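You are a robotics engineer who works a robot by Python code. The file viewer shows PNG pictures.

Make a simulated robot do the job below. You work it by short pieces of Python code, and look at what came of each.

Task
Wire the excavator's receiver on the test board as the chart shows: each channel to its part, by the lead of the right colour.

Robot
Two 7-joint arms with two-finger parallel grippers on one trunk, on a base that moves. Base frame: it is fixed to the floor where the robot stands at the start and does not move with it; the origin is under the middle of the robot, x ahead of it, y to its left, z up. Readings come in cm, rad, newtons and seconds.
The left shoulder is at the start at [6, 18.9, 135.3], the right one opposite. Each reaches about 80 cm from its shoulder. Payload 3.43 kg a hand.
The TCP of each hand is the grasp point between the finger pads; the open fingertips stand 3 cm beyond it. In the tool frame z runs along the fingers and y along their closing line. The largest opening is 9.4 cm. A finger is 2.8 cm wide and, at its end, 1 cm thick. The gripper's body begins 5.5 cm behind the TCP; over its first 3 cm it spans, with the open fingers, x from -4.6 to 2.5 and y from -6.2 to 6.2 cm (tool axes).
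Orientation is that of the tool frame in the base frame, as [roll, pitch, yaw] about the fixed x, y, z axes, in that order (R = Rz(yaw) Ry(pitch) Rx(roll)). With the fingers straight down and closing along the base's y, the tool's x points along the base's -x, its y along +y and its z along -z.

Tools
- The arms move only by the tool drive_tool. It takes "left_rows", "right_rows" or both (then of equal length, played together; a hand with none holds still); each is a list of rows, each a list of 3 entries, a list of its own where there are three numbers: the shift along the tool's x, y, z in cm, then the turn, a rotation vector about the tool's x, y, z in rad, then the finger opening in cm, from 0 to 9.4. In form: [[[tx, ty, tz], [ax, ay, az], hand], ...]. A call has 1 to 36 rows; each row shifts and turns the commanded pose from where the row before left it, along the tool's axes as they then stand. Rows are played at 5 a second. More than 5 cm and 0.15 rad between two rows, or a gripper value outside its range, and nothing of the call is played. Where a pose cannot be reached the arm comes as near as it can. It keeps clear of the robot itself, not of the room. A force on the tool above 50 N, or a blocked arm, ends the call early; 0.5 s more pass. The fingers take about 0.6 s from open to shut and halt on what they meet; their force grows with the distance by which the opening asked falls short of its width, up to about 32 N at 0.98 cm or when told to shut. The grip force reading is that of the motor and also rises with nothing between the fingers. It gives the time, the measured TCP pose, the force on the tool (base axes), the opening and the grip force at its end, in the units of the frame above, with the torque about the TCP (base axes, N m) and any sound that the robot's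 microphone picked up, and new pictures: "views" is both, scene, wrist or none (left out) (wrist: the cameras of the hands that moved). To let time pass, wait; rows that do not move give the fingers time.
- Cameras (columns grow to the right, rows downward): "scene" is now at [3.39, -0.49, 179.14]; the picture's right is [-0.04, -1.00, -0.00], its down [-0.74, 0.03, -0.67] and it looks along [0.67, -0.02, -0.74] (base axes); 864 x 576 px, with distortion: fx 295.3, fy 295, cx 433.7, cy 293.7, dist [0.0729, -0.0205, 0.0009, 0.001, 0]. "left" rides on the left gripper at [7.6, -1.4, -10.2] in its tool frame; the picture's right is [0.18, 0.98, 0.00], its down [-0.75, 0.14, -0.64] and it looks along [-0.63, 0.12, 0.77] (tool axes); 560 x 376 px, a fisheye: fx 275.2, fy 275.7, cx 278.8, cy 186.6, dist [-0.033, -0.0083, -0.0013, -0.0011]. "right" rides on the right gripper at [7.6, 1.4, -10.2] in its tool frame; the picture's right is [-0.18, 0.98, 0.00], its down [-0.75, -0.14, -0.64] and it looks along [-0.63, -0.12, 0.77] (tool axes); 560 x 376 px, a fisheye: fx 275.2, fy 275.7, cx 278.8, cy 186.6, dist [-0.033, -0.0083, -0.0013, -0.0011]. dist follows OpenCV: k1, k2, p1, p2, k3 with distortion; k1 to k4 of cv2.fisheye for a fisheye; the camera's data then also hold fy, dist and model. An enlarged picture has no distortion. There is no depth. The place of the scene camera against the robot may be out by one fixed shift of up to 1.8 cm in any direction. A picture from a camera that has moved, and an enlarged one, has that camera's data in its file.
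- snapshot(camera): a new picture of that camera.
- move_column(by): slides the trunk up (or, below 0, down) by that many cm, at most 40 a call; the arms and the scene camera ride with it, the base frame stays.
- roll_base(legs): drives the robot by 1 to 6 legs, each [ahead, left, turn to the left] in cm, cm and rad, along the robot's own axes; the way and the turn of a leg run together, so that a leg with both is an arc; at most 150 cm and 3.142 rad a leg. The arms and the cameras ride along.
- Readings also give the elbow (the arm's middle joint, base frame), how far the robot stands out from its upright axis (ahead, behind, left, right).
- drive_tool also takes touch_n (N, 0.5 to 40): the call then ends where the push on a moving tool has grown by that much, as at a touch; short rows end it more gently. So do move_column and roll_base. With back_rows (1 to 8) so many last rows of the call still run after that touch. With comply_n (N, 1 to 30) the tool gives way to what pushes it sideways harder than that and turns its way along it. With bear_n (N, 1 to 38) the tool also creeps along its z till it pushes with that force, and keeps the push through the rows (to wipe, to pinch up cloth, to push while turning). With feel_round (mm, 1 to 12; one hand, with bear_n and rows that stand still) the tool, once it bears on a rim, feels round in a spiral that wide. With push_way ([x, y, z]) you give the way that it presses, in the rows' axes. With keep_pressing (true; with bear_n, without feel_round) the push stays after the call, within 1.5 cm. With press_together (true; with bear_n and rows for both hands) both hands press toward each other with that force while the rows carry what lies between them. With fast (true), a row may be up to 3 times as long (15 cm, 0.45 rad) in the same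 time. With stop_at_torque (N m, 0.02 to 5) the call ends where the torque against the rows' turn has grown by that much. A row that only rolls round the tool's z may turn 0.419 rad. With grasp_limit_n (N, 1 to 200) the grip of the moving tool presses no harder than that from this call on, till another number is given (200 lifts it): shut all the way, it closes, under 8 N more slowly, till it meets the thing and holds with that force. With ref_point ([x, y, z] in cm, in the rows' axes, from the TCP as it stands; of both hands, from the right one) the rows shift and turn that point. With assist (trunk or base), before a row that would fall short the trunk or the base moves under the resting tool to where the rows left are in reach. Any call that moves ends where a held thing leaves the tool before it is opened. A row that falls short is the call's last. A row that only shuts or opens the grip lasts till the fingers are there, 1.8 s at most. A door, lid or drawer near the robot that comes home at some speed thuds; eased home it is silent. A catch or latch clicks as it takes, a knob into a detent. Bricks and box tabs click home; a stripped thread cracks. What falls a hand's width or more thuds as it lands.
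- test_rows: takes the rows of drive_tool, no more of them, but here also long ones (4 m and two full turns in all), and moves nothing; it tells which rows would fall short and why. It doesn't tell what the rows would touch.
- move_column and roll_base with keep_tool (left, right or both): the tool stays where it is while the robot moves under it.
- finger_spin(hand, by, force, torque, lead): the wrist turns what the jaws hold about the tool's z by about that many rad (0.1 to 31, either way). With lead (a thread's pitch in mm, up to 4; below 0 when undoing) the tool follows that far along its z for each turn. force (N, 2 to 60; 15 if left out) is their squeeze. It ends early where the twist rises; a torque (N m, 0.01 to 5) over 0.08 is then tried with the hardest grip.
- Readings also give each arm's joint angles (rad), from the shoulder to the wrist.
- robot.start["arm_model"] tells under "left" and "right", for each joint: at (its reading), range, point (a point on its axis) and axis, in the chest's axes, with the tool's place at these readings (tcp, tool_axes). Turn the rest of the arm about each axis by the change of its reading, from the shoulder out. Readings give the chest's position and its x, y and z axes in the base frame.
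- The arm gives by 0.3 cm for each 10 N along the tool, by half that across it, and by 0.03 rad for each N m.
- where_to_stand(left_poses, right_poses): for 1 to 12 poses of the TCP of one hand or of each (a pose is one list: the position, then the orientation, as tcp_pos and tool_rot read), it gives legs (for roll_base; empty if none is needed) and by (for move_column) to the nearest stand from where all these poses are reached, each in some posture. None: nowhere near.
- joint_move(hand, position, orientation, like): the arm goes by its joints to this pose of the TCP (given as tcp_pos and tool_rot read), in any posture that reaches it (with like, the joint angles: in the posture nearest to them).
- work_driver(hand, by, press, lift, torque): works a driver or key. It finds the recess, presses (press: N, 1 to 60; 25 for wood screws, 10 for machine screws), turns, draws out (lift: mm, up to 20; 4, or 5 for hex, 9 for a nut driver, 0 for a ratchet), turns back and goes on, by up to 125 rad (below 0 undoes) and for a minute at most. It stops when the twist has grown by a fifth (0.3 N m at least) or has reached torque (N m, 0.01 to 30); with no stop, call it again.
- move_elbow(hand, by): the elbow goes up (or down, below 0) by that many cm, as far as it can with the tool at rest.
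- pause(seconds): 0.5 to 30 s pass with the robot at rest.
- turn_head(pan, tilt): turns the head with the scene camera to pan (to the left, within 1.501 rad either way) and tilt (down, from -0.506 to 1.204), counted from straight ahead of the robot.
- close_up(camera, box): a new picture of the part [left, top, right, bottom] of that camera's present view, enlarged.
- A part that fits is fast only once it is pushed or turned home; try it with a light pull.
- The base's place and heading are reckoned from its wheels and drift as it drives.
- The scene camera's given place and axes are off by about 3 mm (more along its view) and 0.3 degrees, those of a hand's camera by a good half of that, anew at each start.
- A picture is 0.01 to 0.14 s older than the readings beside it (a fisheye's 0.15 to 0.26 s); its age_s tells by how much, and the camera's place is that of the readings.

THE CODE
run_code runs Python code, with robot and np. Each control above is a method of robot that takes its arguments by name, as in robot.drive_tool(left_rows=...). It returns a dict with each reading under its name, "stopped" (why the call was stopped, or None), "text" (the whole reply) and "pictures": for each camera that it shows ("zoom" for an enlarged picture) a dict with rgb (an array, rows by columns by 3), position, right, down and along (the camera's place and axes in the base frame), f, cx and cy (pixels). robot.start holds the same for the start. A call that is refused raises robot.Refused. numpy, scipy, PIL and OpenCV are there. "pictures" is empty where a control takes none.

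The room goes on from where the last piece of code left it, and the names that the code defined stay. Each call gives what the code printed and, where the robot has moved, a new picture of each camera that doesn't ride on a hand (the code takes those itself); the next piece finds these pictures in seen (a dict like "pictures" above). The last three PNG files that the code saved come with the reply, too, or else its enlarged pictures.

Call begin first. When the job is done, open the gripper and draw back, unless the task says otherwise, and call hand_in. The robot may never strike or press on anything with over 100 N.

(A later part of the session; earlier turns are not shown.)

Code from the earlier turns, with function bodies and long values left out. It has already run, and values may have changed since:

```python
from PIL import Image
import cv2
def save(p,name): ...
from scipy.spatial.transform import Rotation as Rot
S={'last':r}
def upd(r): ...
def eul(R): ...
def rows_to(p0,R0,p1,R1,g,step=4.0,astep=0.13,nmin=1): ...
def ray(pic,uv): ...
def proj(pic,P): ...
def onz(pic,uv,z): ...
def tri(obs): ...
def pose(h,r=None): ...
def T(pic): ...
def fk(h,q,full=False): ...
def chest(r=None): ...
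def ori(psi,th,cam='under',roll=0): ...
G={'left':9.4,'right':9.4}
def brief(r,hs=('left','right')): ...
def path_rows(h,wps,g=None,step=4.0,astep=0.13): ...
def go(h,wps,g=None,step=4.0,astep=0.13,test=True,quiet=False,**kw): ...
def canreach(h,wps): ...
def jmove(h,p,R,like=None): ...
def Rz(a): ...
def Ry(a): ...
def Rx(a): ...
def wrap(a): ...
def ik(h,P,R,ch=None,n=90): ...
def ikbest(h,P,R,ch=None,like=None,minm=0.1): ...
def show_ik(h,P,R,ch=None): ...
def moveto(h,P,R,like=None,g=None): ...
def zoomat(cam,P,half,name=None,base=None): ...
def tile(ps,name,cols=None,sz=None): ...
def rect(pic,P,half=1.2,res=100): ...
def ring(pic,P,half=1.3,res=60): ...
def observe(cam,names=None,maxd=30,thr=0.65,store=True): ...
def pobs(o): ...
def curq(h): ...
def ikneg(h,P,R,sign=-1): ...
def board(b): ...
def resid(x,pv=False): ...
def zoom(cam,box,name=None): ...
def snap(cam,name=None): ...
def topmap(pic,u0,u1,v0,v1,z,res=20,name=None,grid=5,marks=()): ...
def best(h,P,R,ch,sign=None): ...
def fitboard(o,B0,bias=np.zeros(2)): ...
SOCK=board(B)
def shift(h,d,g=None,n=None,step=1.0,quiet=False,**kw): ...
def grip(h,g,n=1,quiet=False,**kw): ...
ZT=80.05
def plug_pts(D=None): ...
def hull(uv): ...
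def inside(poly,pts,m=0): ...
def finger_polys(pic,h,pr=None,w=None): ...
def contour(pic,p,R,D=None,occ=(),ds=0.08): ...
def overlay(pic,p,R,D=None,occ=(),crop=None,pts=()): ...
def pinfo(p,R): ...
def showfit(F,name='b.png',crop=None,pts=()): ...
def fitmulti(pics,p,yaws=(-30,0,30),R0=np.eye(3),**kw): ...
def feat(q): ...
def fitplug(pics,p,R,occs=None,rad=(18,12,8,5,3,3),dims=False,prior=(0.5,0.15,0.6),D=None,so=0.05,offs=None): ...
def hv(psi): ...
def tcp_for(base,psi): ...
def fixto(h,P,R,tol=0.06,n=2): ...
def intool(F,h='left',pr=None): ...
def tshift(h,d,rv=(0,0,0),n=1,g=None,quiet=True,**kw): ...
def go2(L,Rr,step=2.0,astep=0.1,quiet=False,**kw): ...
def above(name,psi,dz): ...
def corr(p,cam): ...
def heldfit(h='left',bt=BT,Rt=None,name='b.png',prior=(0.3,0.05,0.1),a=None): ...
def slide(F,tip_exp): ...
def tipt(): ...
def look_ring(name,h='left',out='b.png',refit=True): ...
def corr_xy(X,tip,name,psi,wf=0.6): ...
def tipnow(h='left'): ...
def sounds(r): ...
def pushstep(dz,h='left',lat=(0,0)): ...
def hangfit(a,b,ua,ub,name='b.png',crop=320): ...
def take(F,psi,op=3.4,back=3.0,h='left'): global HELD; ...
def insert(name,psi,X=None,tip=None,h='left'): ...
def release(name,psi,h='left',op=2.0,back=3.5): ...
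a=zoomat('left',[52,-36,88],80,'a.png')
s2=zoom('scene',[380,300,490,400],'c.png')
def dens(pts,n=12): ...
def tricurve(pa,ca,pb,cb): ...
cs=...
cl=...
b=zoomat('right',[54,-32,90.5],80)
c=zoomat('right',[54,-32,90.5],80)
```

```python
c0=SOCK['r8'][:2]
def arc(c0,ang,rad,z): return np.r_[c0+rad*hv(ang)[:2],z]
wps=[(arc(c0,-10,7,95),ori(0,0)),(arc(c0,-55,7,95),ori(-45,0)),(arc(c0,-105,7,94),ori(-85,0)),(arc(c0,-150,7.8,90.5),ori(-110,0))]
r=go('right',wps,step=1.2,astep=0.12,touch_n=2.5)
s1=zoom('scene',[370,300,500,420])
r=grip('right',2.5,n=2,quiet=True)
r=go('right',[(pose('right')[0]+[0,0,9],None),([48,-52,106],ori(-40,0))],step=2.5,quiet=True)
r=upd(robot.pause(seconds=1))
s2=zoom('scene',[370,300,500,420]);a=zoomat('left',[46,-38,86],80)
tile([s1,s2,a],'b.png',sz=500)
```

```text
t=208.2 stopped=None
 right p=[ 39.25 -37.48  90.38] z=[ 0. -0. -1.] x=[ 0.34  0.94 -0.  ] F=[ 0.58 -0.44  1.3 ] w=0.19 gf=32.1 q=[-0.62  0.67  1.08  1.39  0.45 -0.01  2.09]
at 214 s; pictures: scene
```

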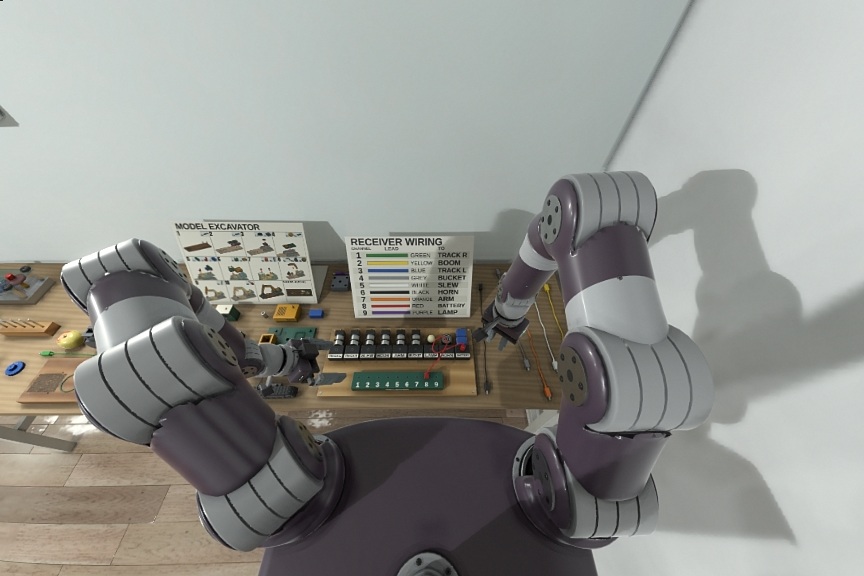

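View /workdir/runs/start0/b.png

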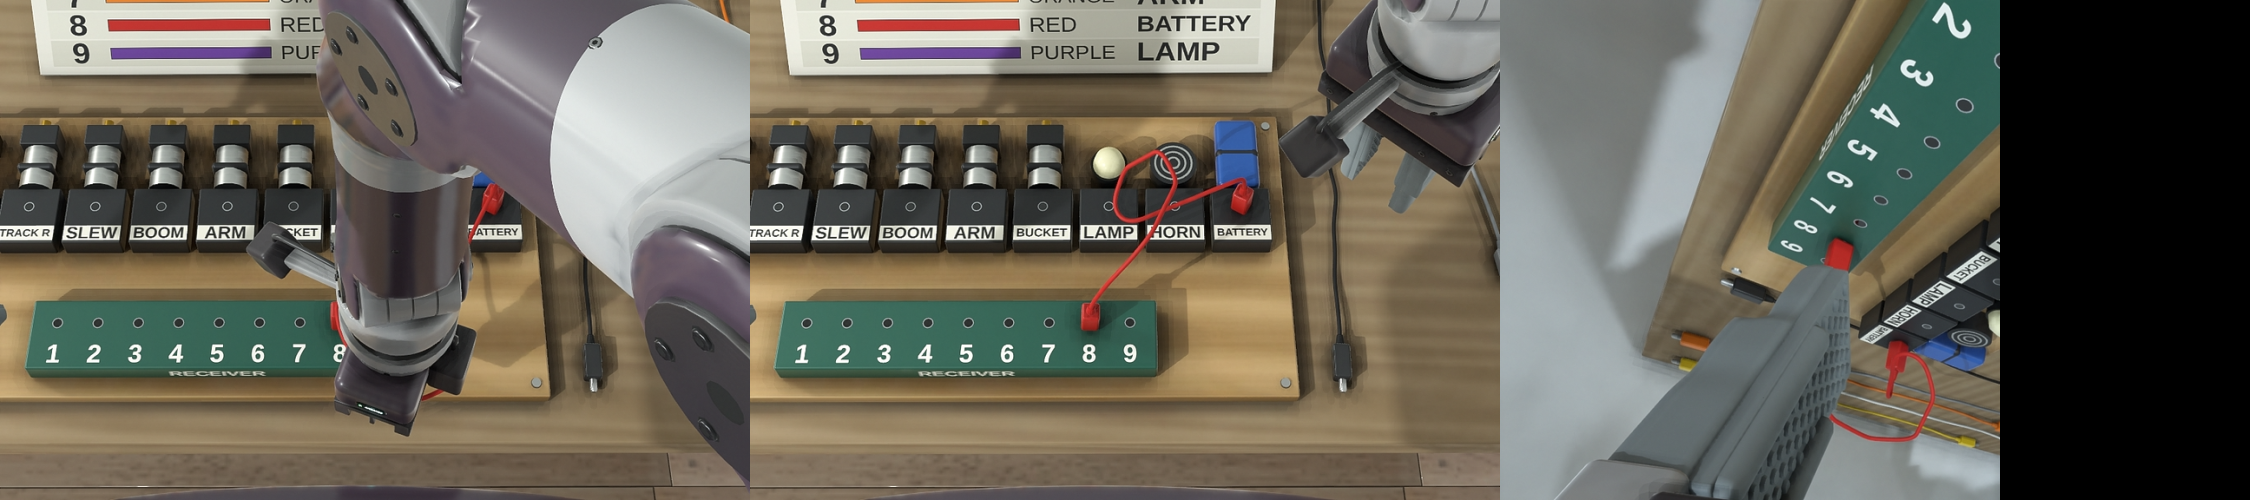

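```python
def pickcable(P,psi=0,op=2.2,h='right',tilt=0,zt=83.0):
    Rr=ori(psi,tilt)
    go(h,[([P[0],P[1],zt+4],Rr)],g=op,step=3,quiet=True)
    go(h,[([P[0],P[1],zt+0.7],Rr)],step=1,quiet=True,test=False,touch_n=4)
    r=shift(h,[0,0,-1.3],step=0.13,touch_n=2.5,quiet=True)
    z=pose(h)[0][2];a=zoomat(h,[P[0],P[1],ZT],70)
    if not r['stopped'] or abs(z-zt)>0.35: save(a,'b.png');raise RuntimeError('no table touch at %.2f'%z)
    shift(h,[0,0,0.03],quiet=True)
    r=grip(h,0,n=2,quiet=True);print('touch z %.2f width %.2f'%(z,r[h+'_gripper_width']))
    r=shift(h,[0,0,5],step=1.2,quiet=True);b=zoomat(h,pose(h)[0]+[0,0,-3],70)
    print('width %.2f'%r[h+'_gripper_width'])
    return a,b
def shift(h,d,g=None,n=None,step=1.0,quiet=False,**kw):
    p,R=pose(h);d=np.array(d,float);n=n or max(1,int(np.ceil(np.linalg.norm(d)/step)))
    if g is not None: G[h]=g
    rows=[[(R.T@d/n).tolist(),[0,0,0],G[h]]]*n
    r=upd(robot.drive_tool(**{h+'_rows':rows},**kw))
    if not quiet: brief(r,(h,))
    elif sounds(r): print('  ',[s[:70] for s in sounds(r)])
    return r
r=go('right',[([56.5,-54,98],ori(0,0))],quiet=True)
a,b=pickcable([56.5,-53.6])
r=go('right',[([59,-55,100],None),([58,-55,114],None)],step=1.5,touch_n=3)
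s=zoom('scene',[420,250,600,410])
tile([a,b,s],'b.png',sz=400)
```

```text
['stopped in row 8 (right hand): the force on the tool changed by as muc']
touch z 83.08 width 0.18
width 0.18
t=234.5 stopped=None
 right p=[ 57.79 -55.22 114.22] z=[-0.   -0.01 -1.  ] x=[-1.  0.  0.] F=[-0.24  0.2  -0.3 ] w=0.19 gf=31.9 q=[ 0.02  0.5   0.35  1.61 -0.02  0.68 -0.01]
at 235 s; pictures: scene, b.png
```

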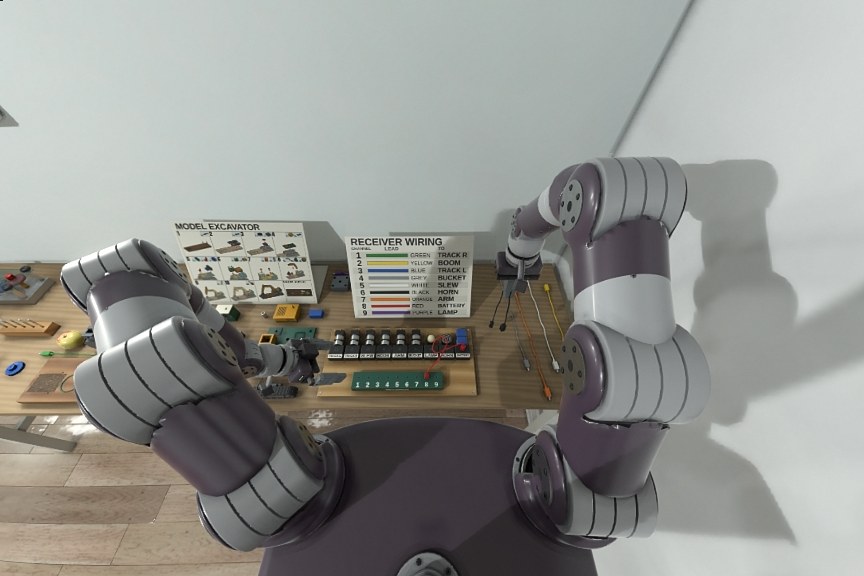

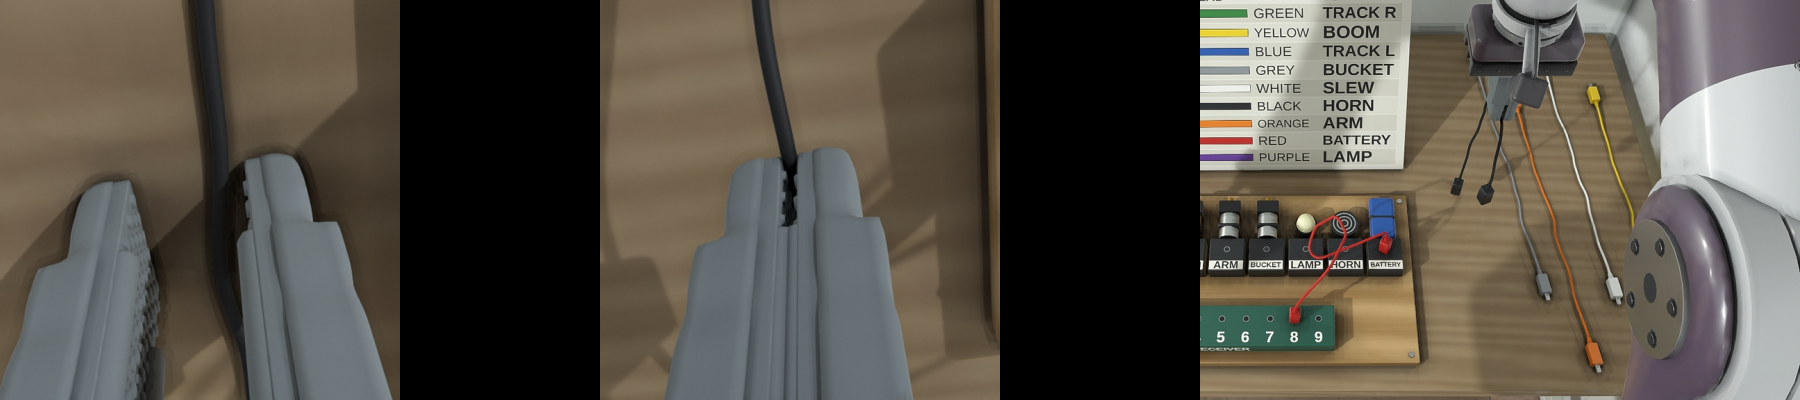

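```python
def tile(ps,name,cols=None,sz=None):
    ims=[p['rgb'] if isinstance(p,dict) else p for p in ps]
    sz=sz or max(i.shape[0] for i in ims)
    ims=[cv2.resize(i,(int(round(i.shape[1]*sz/i.shape[0])),sz),interpolation=cv2.INTER_AREA) for i in ims]
    cols=cols or len(ims);rows=[np.hstack(ims[k:k+cols]) for k in range(0,len(ims),cols)];W=max(x.shape[1] for x in rows)
    Image.fromarray(np.vstack([np.pad(x,((0,0),(0,W-x.shape[1]),(0,0))) for x in rows])).save(name)
def hangpos(side,Ln,h='right'):
    p,R=pose(h);return p+R@[side*3.5,0,0]+[0,0,-2.85-(Ln-0.8)-3.3]
def viewplug(Pb,psi=-15,via=(),wait=2.0):
    go('left',list(via)+[(tcp_for(Pb,psi)-6*hv(psi)+[0,0,1.0],ori(psi,35))],g=6,step=3)
    upd(robot.pause(seconds=wait))
    a=zoomat('left',Pb+[0,0,1],62);b=zoomat('right',Pb+[0,0,1],47)
    tile([a,b],'b.png');return a,b
r=go('right',[([55,-55,121],ori(90,0))],step=1.5,astep=0.1)
Pb=hangpos(-1,22.6);print(Pb)
a,b=viewplug(Pb,-20,via=[([44,-25,102],ori(-35,35)),([45,-40,101],ori(-25,35))])
```

```text
t=238.5 stopped=None
 right p=[ 55.17 -54.93 120.78] z=[ 0.  0. -1.] x=[ 0. -1. -0.] F=[ 0.03 -0.76  0.2 ] w=0.19 gf=31.8 q=[ 0.03  0.31  0.32  1.71  0.01  0.79 -1.6 ]
[ 55.16 -51.43  92.84]
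t=243.3 stopped=None
 left p=[ 48.49 -49.13  97.34] z=[ 0.54 -0.2  -0.82] x=[-0.77  0.28 -0.58] F=[-0.21  0.29 -0.9 ] w=5.96 gf=0.0 q=[-0.94  0.8   0.73  1.43  0.78 -0.48 -0.22]
at 245 s; pictures: scene, b.png
```

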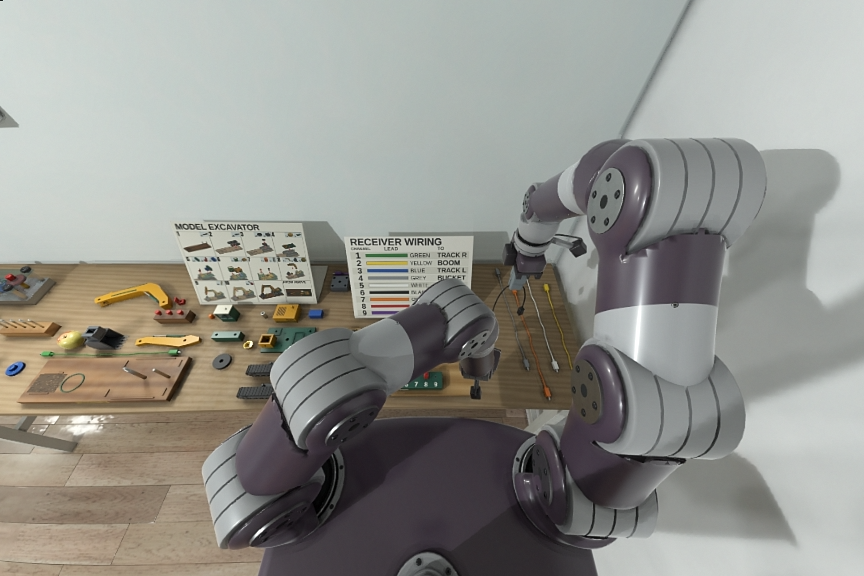

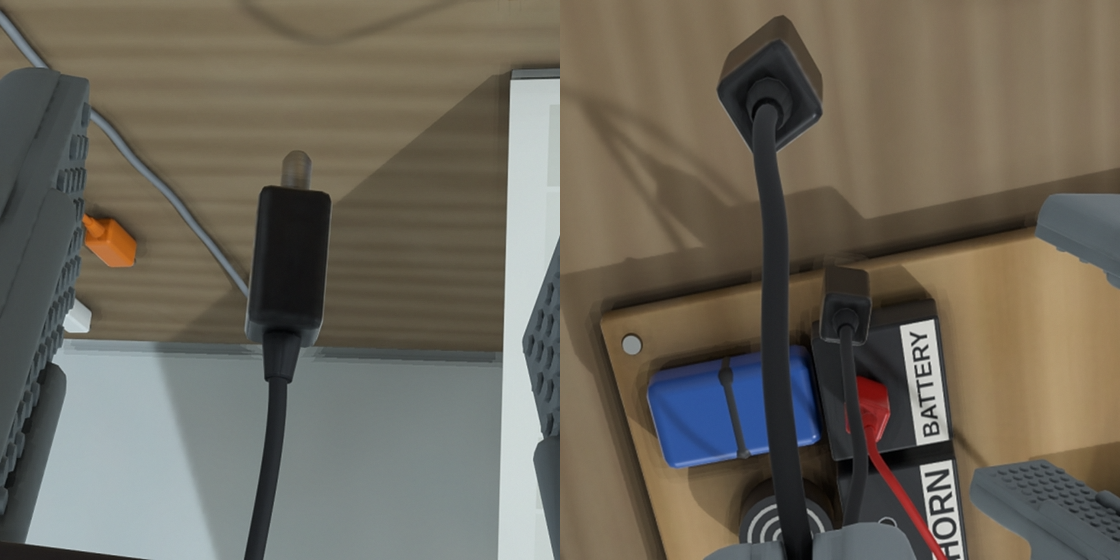

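```python
F=hangfit(a,b,(284,330),(847-560,319))
```

```text
tri [ 55.03 -51.39  94.58] [0.051, 0.051] | base [ 55.06 -51.46  92.18] up [-0.    0.04  1.  ] tilt 2.2 yaw -18.5 [0.88, 0.69] [-0.   -0.04 -0.01]
at 245 s; pictures: b.png
```

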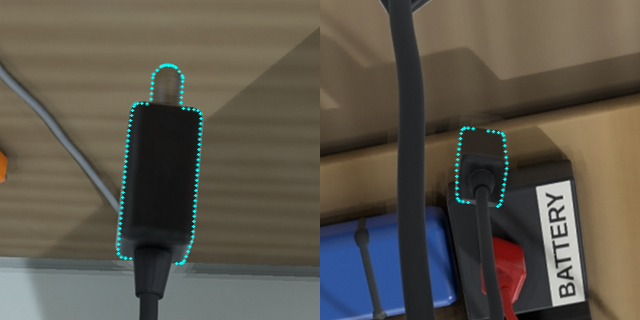

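```python
take(F,-18);im0=np.array(Image.open('b.png'))
psi=-10
P,Rr=above('HORN',psi,0.7)
r=go2((P+[-4.5,-5,7],Rr),([56,-51,116],None),quiet=True,touch_n=4)
r=go2((P+[-4.0,-1.5,0.3],Rr),([56.5,-49,108.5],None),step=1.2,quiet=True,touch_n=4)
r=go2((P,Rr),([57,-48,108],None),step=0.7,touch_n=3)
r=upd(robot.pause(seconds=0.6))
X,sc,tip,a,im=look_ring('HORN',out=None)
b=zoomat('right',SOCK['HORN']+[0,0,3],70)
tile([im0,im,b],'b.png',sz=400)
```

```text
pre-grasp mono [1.05 0.02 3.58] stereo [1.02 0.11 3.53] [0.87]
width 1.2 gf 31.7
in tool base [0.98 0.03 3.62] tip [1.51 0.04 4.47] pitch 31.7 side -0.6 [0.91]
{'tip': array([1.53, 0.04, 4.42]), 'pitch': np.float64(33.98513577989073)}
t=261.1 stopped=None
 left p=[ 54.19 -39.85  88.77] z=[ 0.55 -0.1  -0.83] x=[-0.81  0.14 -0.56] F=[-0.35 -0.08 -0.7 ] w=1.19 gf=32.3 q=[-0.68  1.05  0.79  1.22  0.59 -0.52 -0.09]
 right p=[ 56.94 -48.19 107.99] z=[ 0.  0. -1.] x=[-0. -1. -0.] F=[0.48 0.14 0.1 ] w=0.18 gf=32.5 q=[-0.14  0.59  0.44  1.58  0.01  0.53 -1.43]
in tool base [1.   0.03 3.6 ] tip [1.52 0.03 4.46] pitch 31.7 side -0.1 [0.7]
ring [ 55.28 -40.07  83.45] score 0.91 ring-model [-0.06  0.01  0.  ] tip [ 55.32 -40.07  84.2 ] ring-tip [-0.04 -0.   -0.75]
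at 262 s; pictures: scene, b.png
```

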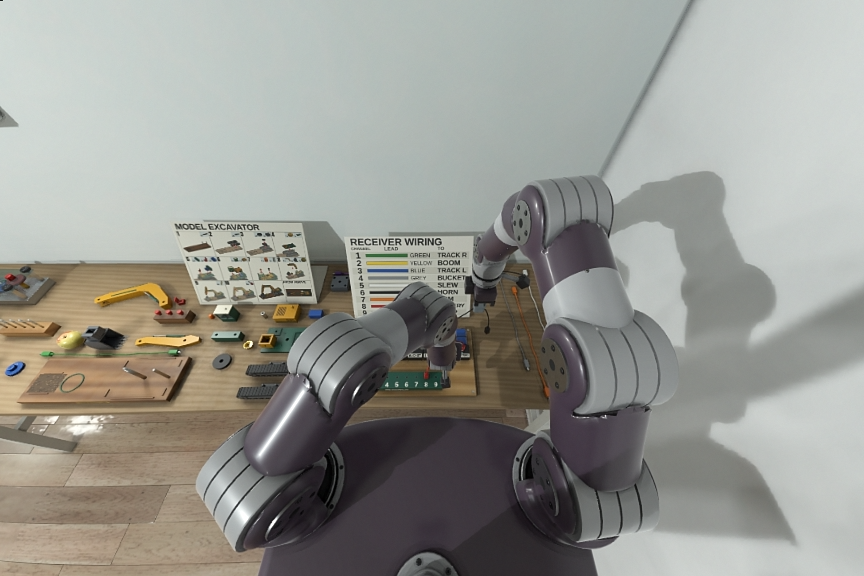

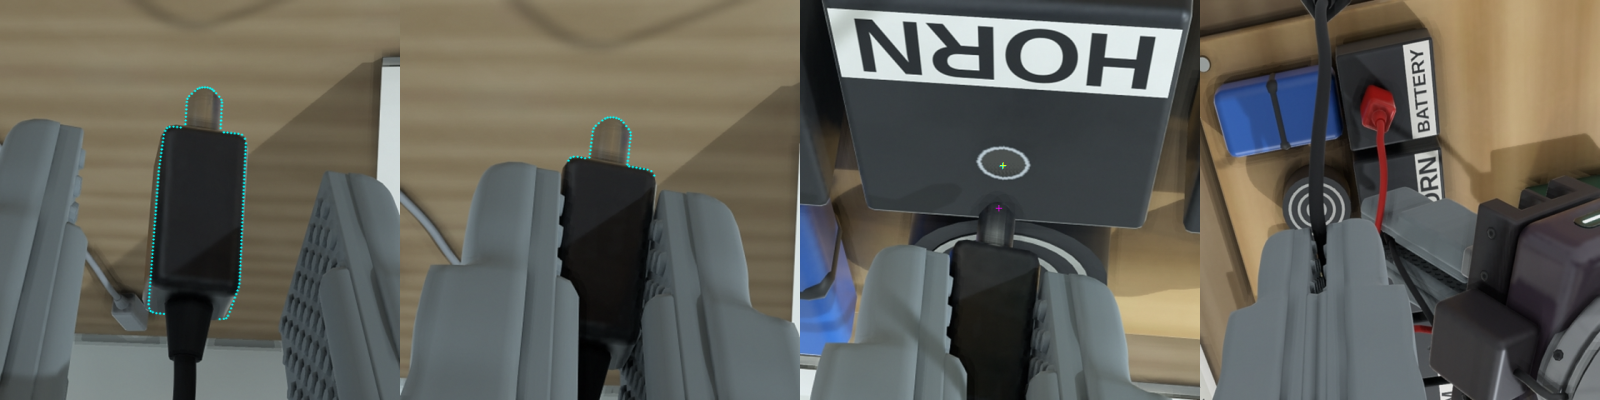

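```python
ok,ims=insert('HORN',psi,X,tip)
if ok:
    a=release('HORN',psi);tile(ims+[a],'a.png',sz=400)
    r=go('left',[(pose('left')[0]+[-2,-2,6],None)],step=1.2,touch_n=3,quiet=True)
    Pb=hangpos(1,9.3);print(Pb)
    a,b=viewplug(Pb,-10,wait=1)
```

```text
ring [ 55.21 -40.1   83.45] score 0.87 ring-model [-0.13 -0.01  0.  ] tip [ 55.41 -40.19  83.96] ring-tip [-0.2   0.09 -0.52]
  tip [ 55.11 -40.    83.3 ] F [-0.22 -0.95  2.84] w 1.19 []
  tip [ 55.13 -40.07  83.2 ] F [-1.75 -1.29  3.65] w 1.19 []
  tip [ 55.17 -40.03  83.14] F [-2.64 -0.53  6.58] w 1.19 []
  tip [ 55.24 -39.98  82.94] F [-3.02  0.09  9.09] w 1.19 []
  tip [ 55.2  -40.04  82.64] F [-1.29  0.27  7.  ] w 1.19 ['heard: snap']
  tip [ 55.04 -40.08  82.59] F [0.29 1.13 9.27] w 1.19 []
  tip [ 55.03 -40.07  82.58] F [-0.58  1.82 14.36] w 1.19 []
  tip [ 55.03 -40.07  82.58] F [-0.81  2.73 17.56] w 1.19 []
ring [ 55.19 -40.11  83.45] score 0.22 ring-model [-0.15 -0.03  0.  ] tip [ 55.12 -40.07  82.55] ring-tip [ 0.07 -0.04  0.89]
depth 0.89 HOME
[ 56.95 -51.71  93.4 ]
t=283.7 stopped=None
 left p=[ 49.98 -50.76  98.01] z=[ 0.57 -0.1  -0.82] x=[-0.81  0.14 -0.57] F=[-0.71  1.23 -0.1 ] w=5.97 gf=0.1 q=[-0.97  0.92  0.53  1.44  1.17 -0.46 -0.43]
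at 285 s; pictures: scene, a.png, b.png
```

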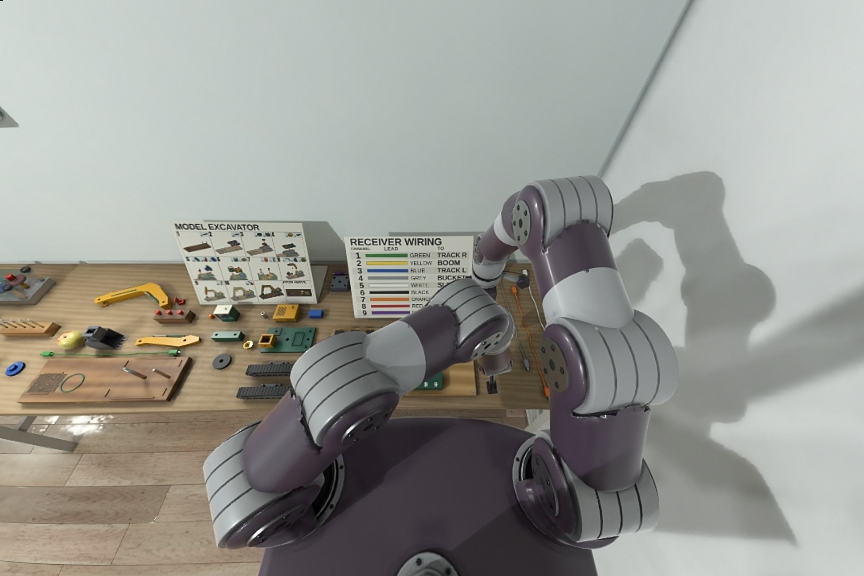

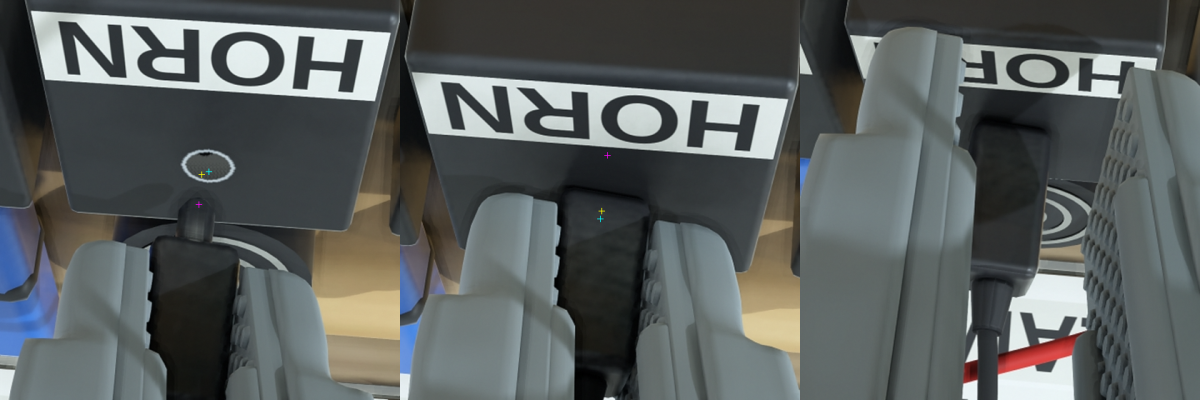

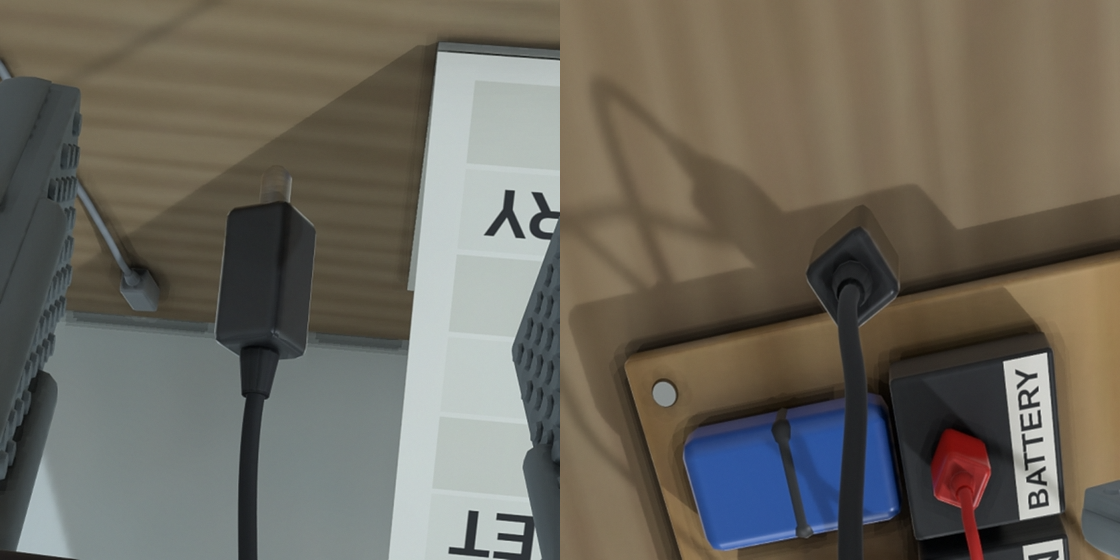

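```python
F=hangfit(a,b,(261,345),(852-560,273),name=None)
def turnR(F,dyaw,move=(0,0,0),wait=2.0):
    p,R=pose('right');Q=Rz(np.radians(dyaw))
    p1=F['p']+Q@(p-F['p'])+np.array(move)
    go('right',[(p1,Q@R)],step=0.8,astep=0.06,quiet=True,touch_n=2.5)
    upd(robot.pause(seconds=wait))
    Pb=F['p']+np.array(move)
    a=zoomat('left',Pb+[0,0,1],62);b=zoomat('right',Pb+[0,0,1],47)
    occs=[finger_polys(q,'left')+finger_polys(q,'right') for q in (a,b)]
    F=fitplug([a,b],Pb,Q@F['R'],occs=occs,rad=(30,22,15,10,6,4,3),prior=(0.3,0.02,0.6))
    F['yaw']=(np.degrees(np.arctan2(F['R'][1,0],F['R'][0,0]))+45)%90-45
    print(pinfo(F['p'],F['R']),F['q'],F['offs'][1]);showfit(F,'b.png',320)
    return F
dy=(-10-F['yaw'])%90-90;print(dy)
F=turnR(F,dy,move=(-2.5,0.5,0))
```

```text
tri [ 56.78 -52.11  95.4 ] [0.067, 0.067] | base [ 56.78 -52.1   93.03] up [-0.06  0.02  1.  ] tilt 3.5 yaw 24.6 [0.82, 0.53] [0.08 0.28 0.02]
-34.5709939912272
base [ 54.53 -51.83  92.98] up [-0.07  0.02  1.  ] tilt 4.0 yaw -10.0 [0.8, 0.67] [0.18 0.3  0.02]
at 290 s; pictures: scene, b.png
```

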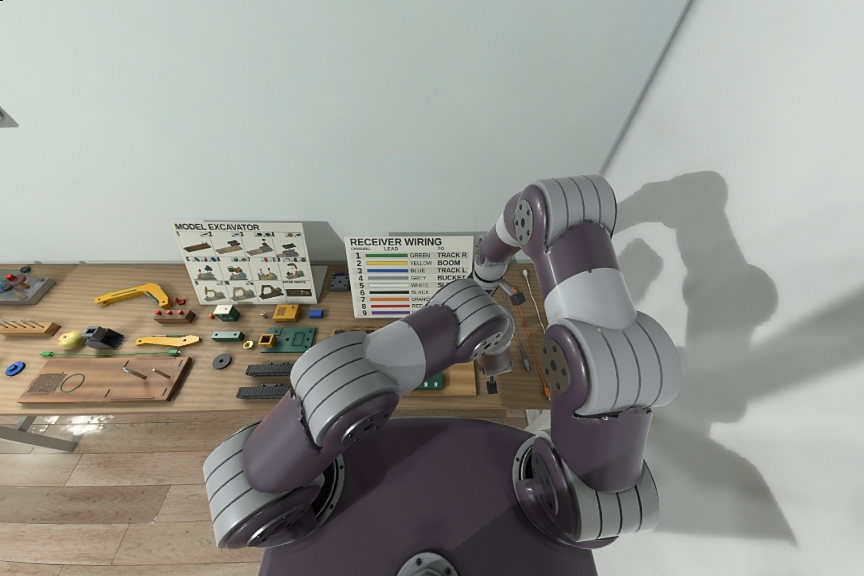

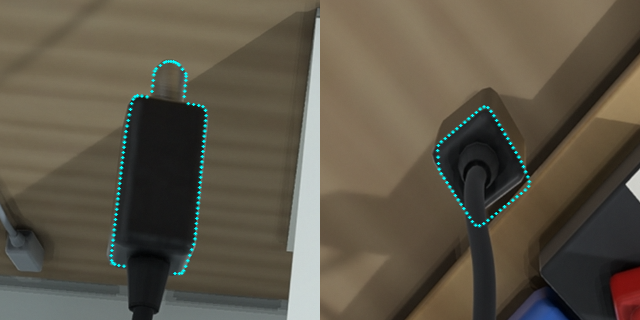

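```python
def upright(F,lean=0.02):
    F=dict(F);top=F['p']+2.5*F['R'][:,2];d=pose('right')[0]-top;d[2]=0;d/=np.linalg.norm(d)
    up=np.array([0,0,1.])+lean*d;up/=np.linalg.norm(up)
    ax=np.cross([0,0,1.],up);F['R']=Rot.from_rotvec(ax).as_matrix()@Rz(np.radians(F['yaw']));F['p']=top-2.5*up
    return F
take(upright(F),-10);im0=np.array(Image.open('b.png'))
r=go2(([47,-47,96],ori(-5,35)),([50,-45,107],None),quiet=True,touch_n=3)
r=grip('right',2.5,n=2,quiet=True)
r=go('right',[(pose('right')[0]+[0,0,5],None),([56,-58,114],ori(20,0))],step=2,quiet=True,touch_n=3)
psi=0;P,Rr=above('r6',psi,0.7)
r=go('left',[([42,-38,95],Rr),(P+[-3,0,4],Rr),(P+[-2.5,0,0.2],Rr),(P,Rr)],step=1.2,touch_n=3)
r=upd(robot.pause(seconds=0.6))
X,sc,tip,a,im=look_ring('r6',out=None)
b=zoomat('right',[50,-36,88],70)
tile([im0,im,b],'b.png',sz=400)
```

```text
pre-grasp mono [ 1.14 -0.07  3.62] stereo [1.08 0.04 3.64] [0.85]
width 1.18 gf 32.0
in tool base [1.1  0.01 3.63] tip [1.65 0.01 4.46] pitch 33.4 side -0.2 [0.9]
{'tip': array([1.66, 0.01, 4.44]), 'pitch': np.float64(35.814898306373294)}
t=319.6 stopped=None
 left p=[ 44.65 -27.75  88.77] z=[ 0.59 -0.   -0.81] x=[-0.81  0.01 -0.59] F=[-0.35 -0.08 -0.3 ] w=1.18 gf=32.3 q=[-0.61  0.89  1.12  1.46  0.43 -0.92  0.23]
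in tool base [1.09 0.03 3.64] tip [1.63 0.03 4.48] pitch 33.1 side -0.2 [0.87]
ring [ 45.9  -27.58  83.45] score 0.94 ring-model [ 0.02 -0.05  0.  ] tip [ 45.95 -27.71  84.21] ring-tip [-0.05  0.13 -0.76]
at 320 s; pictures: scene, b.png
```

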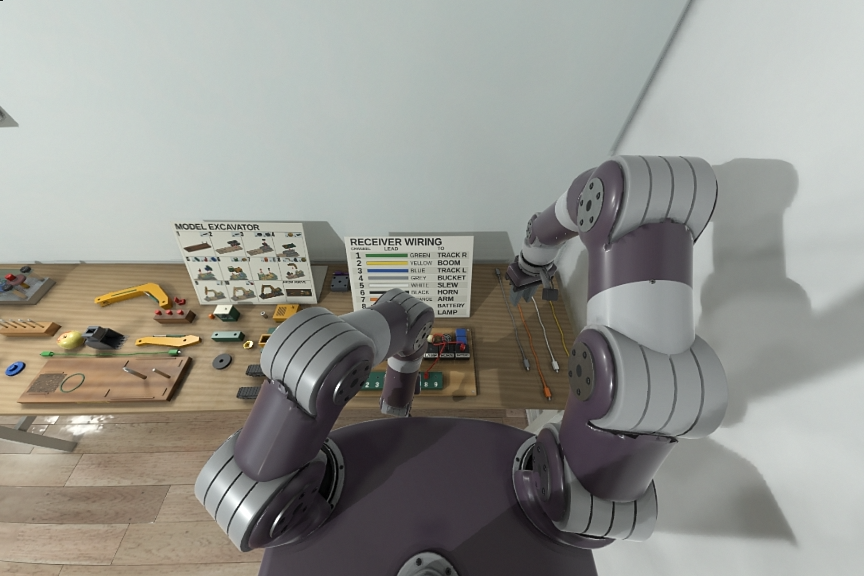

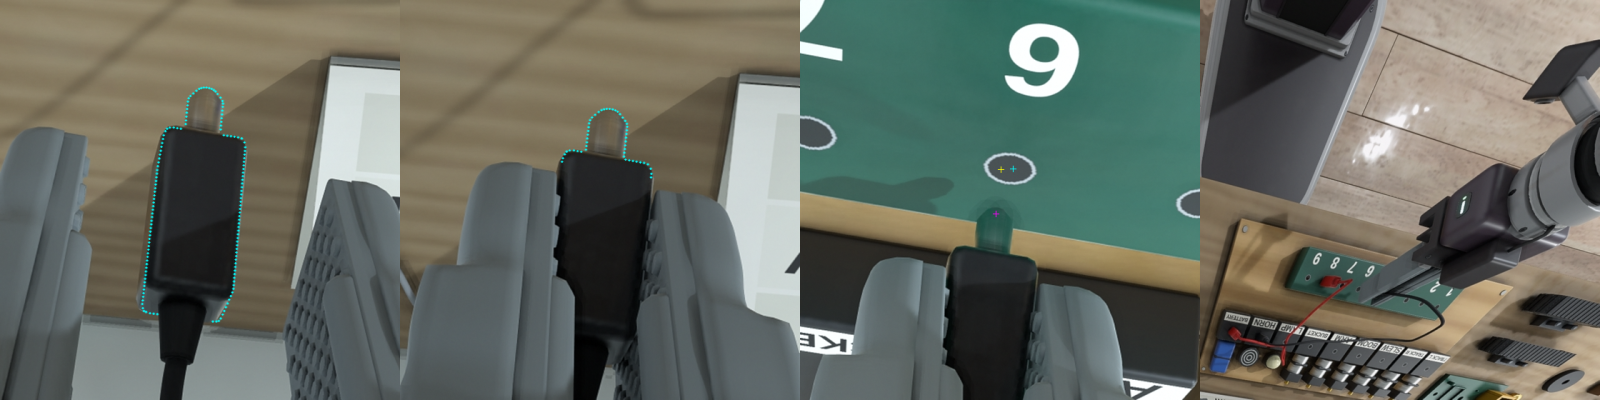

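```python
def retreat_left():
    p,R=pose('left')
    go('left',[([max(p[0]-0.5,41),p[1]+1,94],ori(-10,35)),([43,max(p[1]+10,-14),102],ori(-35,35))],step=1.5,touch_n=3,quiet=True)
    go('left',[([46,-2,102],ori(-60,35))],g=7,step=3,quiet=True)
def overview(name='c.png'):
    s=snap('scene');c=proj(s,[52,-25,86])[0]
    z=zoom('scene',[c[0]-90,c[1]-60,c[0]+90,c[1]+60]);save(z,name);return z
ok,ims=insert('r6',psi,X,tip)
if ok:
    a=release('r6',psi);retreat_left()
    b=zoomat('left',[51,-32,90],90);tile(ims+[a,b],'b.png',sz=400);s=overview()
```

```text
ring [ 45.73 -27.51  83.45] score 0.90 ring-model [-0.14  0.03  0.  ] tip [ 45.79 -27.54  83.89] ring-tip [-0.05  0.03 -0.44]
  tip [ 45.88 -27.36  83.28] F [-0.13 -1.29  1.35] w 1.18 []
  tip [ 45.91 -27.55  83.06] F [ 0.33 -0.83  3.82] w 1.18 []
  tip [ 45.79 -27.58  82.95] F [ 0.07 -0.81  6.16] w 1.18 []
  tip [ 45.84 -27.52  83.01] F [1.19 1.67 9.35] w 1.18 []
  tip [ 45.87 -27.57  82.62] F [ 0.51 -0.6   6.56] w 1.18 ['heard: snap']
  tip [ 45.83 -27.51  82.47] F [0.46 0.01 8.09] w 1.18 []
  tip [ 45.84 -27.51  82.46] F [ 0.54  3.14 16.11] w 1.18 []
  tip [ 45.85 -27.51  82.47] F [-0.02  2.16 22.04] w 1.18 []
ring [ 45.68 -27.54  83.45] score 0.25 ring-model [-0.19 -0.    0.  ] tip [ 45.85 -27.5   82.45] ring-tip [-0.17 -0.04  0.99]
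depth 0.99 HOME
at 347 s; pictures: scene, b.png, c.png
```

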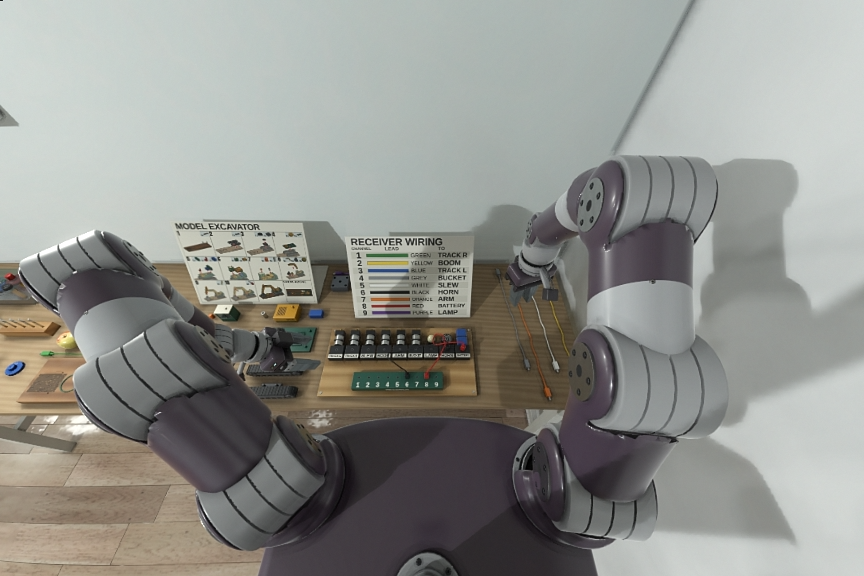

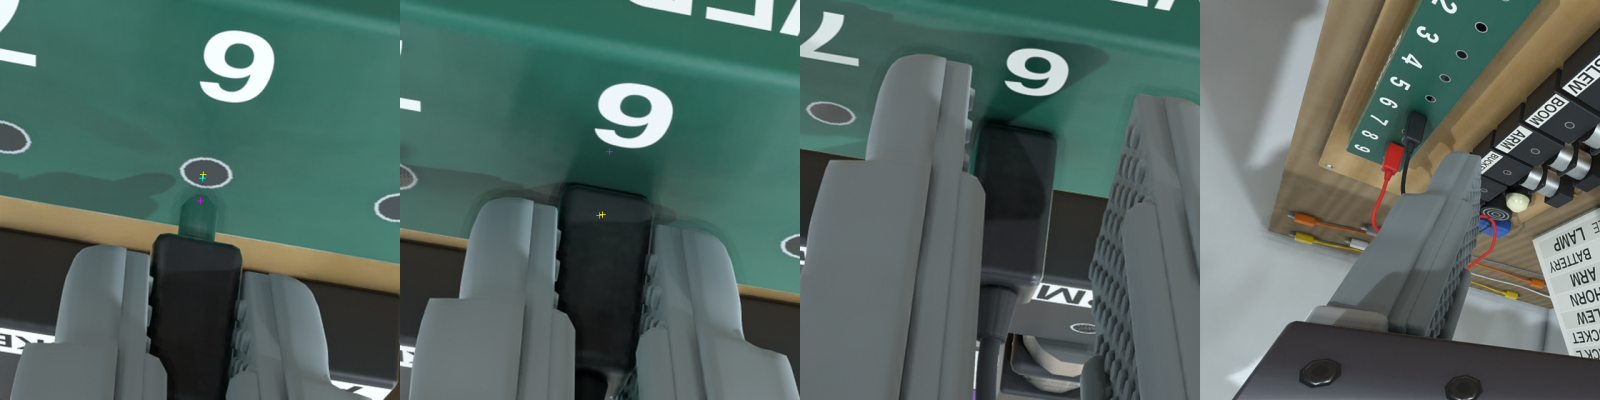

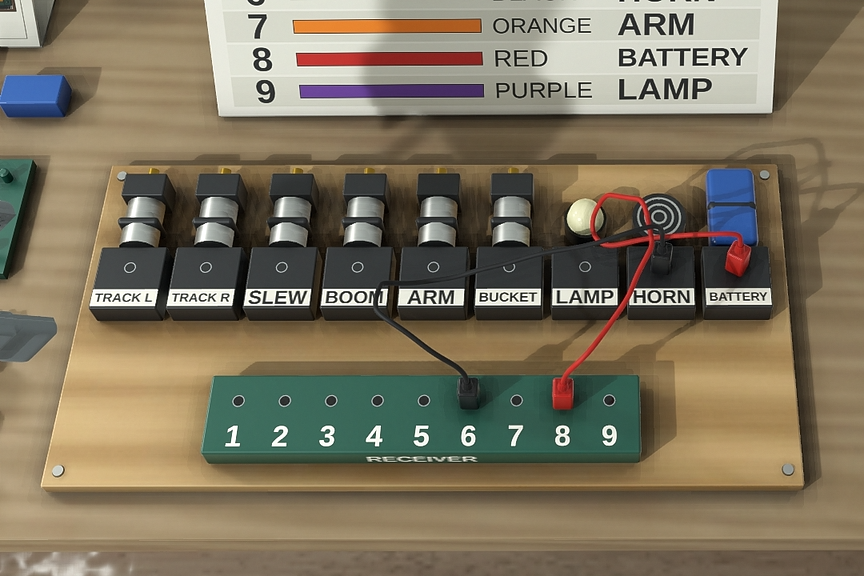

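```python
r=go('right',[([42,-62,104],ori(70,0)),([33,-64,100],ori(100,5))],g=9.4,step=3)
h1=snap('right','a.png')
r=go('right',[([32,-64,88],ori(100,10))],step=3)
h2=snap('right','b.png')
print(S['last']['stands out'])
```

```text
t=349.9 stopped=None
 right p=[ 33.27 -63.87 100.12] z=[-0.01  0.09 -1.  ] x=[ 0.18 -0.98 -0.09] F=[-0.52 -0.23 -0.5 ] w=9.37 gf=0.0 q=[ 0.59 -0.11  1.52  1.63  0.38  0.18 -2.72]
NOT MOVED: right hand would fall short: row 4 (row 4: joint 3, 7 at its end (1 is at the shoulder); short by 1.3 cm and 0.017 rad; another posture of the arm reaches the last pose; with assist the robot looks for a place from which the rows are in reach)
Traceback (most recent call last):
  File "code64", line 4, in <module>
    r=go('right',[([32,-64,88],ori(100,10))],step=3)
  File "code11", line 33, in go
    print('NOT MOVED:',t); raise RuntimeError('reach')
                           ^^^^^^^^^^^^^^^^^^^^^^^^^^^
RuntimeError: reach
at 350 s; pictures: scene, a.png
```

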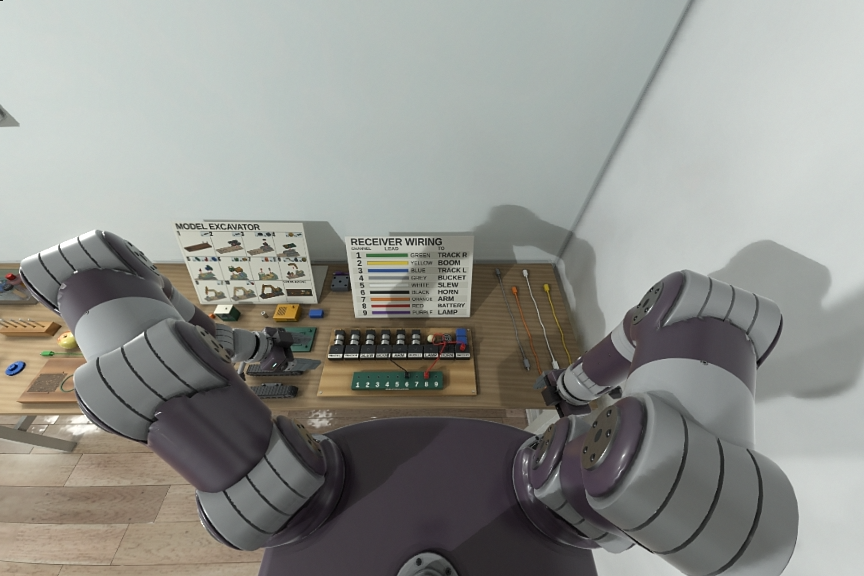

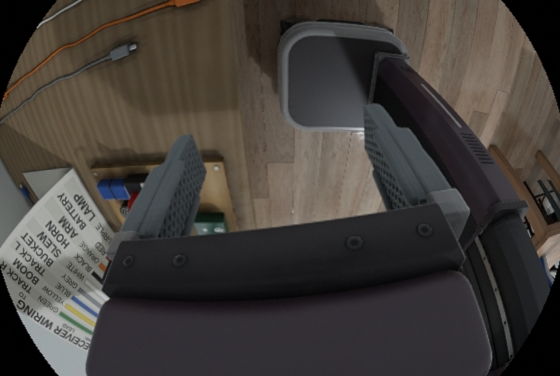

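```python
c,C=chest();print(c)
for z in(15,25): print(z,onz(h1,[(281,70),(376,70),(372,100),(330,28),(330,128)],z)-[c[0],c[1],0])
d=ray(h1,[(400,130),(440,190),(465,235),(480,300),(495,360)]);o=h1['position']
print(o+d*((c[1]+8-o[1])/d[:,1:2])-[c[0],c[1],0])
print('chest front',onz(snap('scene'),[(430,417)],c[2]-5)-c,onz(snap('scene'),[(430,417)],c[2]-15)-c)
for bu in(22,26,28,30,32):
  for z in(110,116,122,128):
    ch=(np.array([bu,21,z]),np.eye(3))
    print(bu,z,[[best('right',[u,1,83.2],Ry(-np.radians(t))@ori(90,0),ch) for t in(0,8,15)] for u in(89.5,92.2)])
```

```text
[ 10.21 -35.06 131.99]
15 [[ 21.21  -1.97  15.  ]
 [-14.28  -3.93  15.  ]
 [-14.83   9.15  15.  ]
 [  4.59 -18.7   15.  ]
 [  0.99  23.18  15.  ]]
25 [[ 21.42  -5.7   25.  ]
 [-10.32  -7.45  25.  ]
 [-10.81   4.24  25.  ]
 [  6.56 -20.67  25.  ]
 [  3.33  16.79  25.  ]]
[[-17.73   8.    38.19]
 [-19.92   8.    65.97]
 [-21.11   8.    80.9 ]
 [-18.41   8.    97.79]
 [-18.82   8.   112.48]]
chest front [[13.54 -0.08 -5.  ]] [[ 15.89   0.03 -15.  ]]
22 110 [[None, None, 0.22], [None, None, None]]
22 116 [[None, None, 0.22], [None, None, None]]
22 122 [[None, None, None], [None, None, None]]
22 128 [[None, None, None], [None, None, None]]
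26 110 [[None, 0.14, 0.4], [None, None, 0.26]]
26 116 [[None, 0.23, 0.44], [None, None, 0.31]]
26 122 [[None, 0.19, 0.48], [None, None, 0.31]]
26 128 [[None, None, 0.42], [None, None, None]]
28 110 [[None, 0.27, 0.48], [None, 0.14, 0.35]]
28 116 [[0.0, 0.32, 0.53], [None, 0.19, 0.44]]
28 122 [[0.0, 0.32, 0.57], [None, 0.14, 0.44]]
28 128 [[None, 0.27, 0.53], [None, None, 0.35]]
30 110 [[0.09, 0.33, 0.53], [None, 0.23, 0.44]]
30 116 [[0.13, 0.41, 0.61], [None, 0.27, 0.53]]
30 122 [[0.13, 0.45, 0.66], [None, 0.31, 0.53]]
30 128 [[0.05, 0.41, 0.66], [None, 0.19, 0.52]]
32 110 [[0.18, 0.41, 0.61], [0.05, 0.32, 0.53]]
32 116 [[0.22, 0.49, 0.7], [0.09, 0.36, 0.57]]
32 122 [[0.27, 0.54, 0.73], [0.09, 0.41, 0.61]]
32 128 [[0.22, 0.54, 0.75], [None, 0.36, 0.61]]
at 350 s; pictures: none, as the robot has not moved
```

```python
def rel(d): c,C=chest();return np.r_[c[:2]+np.array(d[:2]),d[2]]
r=go('right',[([42,-58,108],ori(40,0)),(rel([36,-19,114]),ori(0,0))],g=2.4,step=3,quiet=True)
r=go('left',[(rel([36,26,112]),ori(-10,35))],step=3,quiet=True)
r=upd(robot.roll_base(legs=[[0,55,0]]));print(r['stopped'],chest()[0])
r=upd(robot.roll_base(legs=[[20,0,0]]));brief(r);print(chest(),r['stands out'])
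s=snap('scene');c=proj(s,[88,-2,80])[0];print(c)
zp=zoom('scene',[c[0]-75,c[1]-55,c[0]+75,c[1]+45],'a.png')
topmap(zp,76,98,-14,14,ZT+0.5,25,'b.png',grid=2);
```

```text
None [ 10.32  19.05 131.92]
t=361.9 stopped=None
 left p=[ 66.62  45.09 111.89] z=[ 0.57 -0.1  -0.82] x=[-0.8   0.15 -0.58] F=[ 0.44  0.04 -0.4 ] w=7.03 gf=0.0 q=[ 0.46  0.1   0.76  2.24 -0.67 -0.58  0.04]
 right p=[ 66.27  -0.43 113.76] z=[-0.    0.01 -1.  ] x=[-1.    0.01  0.  ] F=[-0.36 -0.4  -0.1 ] w=2.43 gf=0.0 q=[ 0.02  0.58 -0.21  2.43  0.02  0.34 -0.04]
(array([ 30.52,  19.09, 131.96]), array([[ 1.,  0.,  0.],
       [-0.,  1.,  0.],
       [-0., -0.,  1.]])) [40.7, 25.9, 33.5, 26.5]
[488.93 320.6 ]
at 362 s; pictures: scene, a.png, b.png
```

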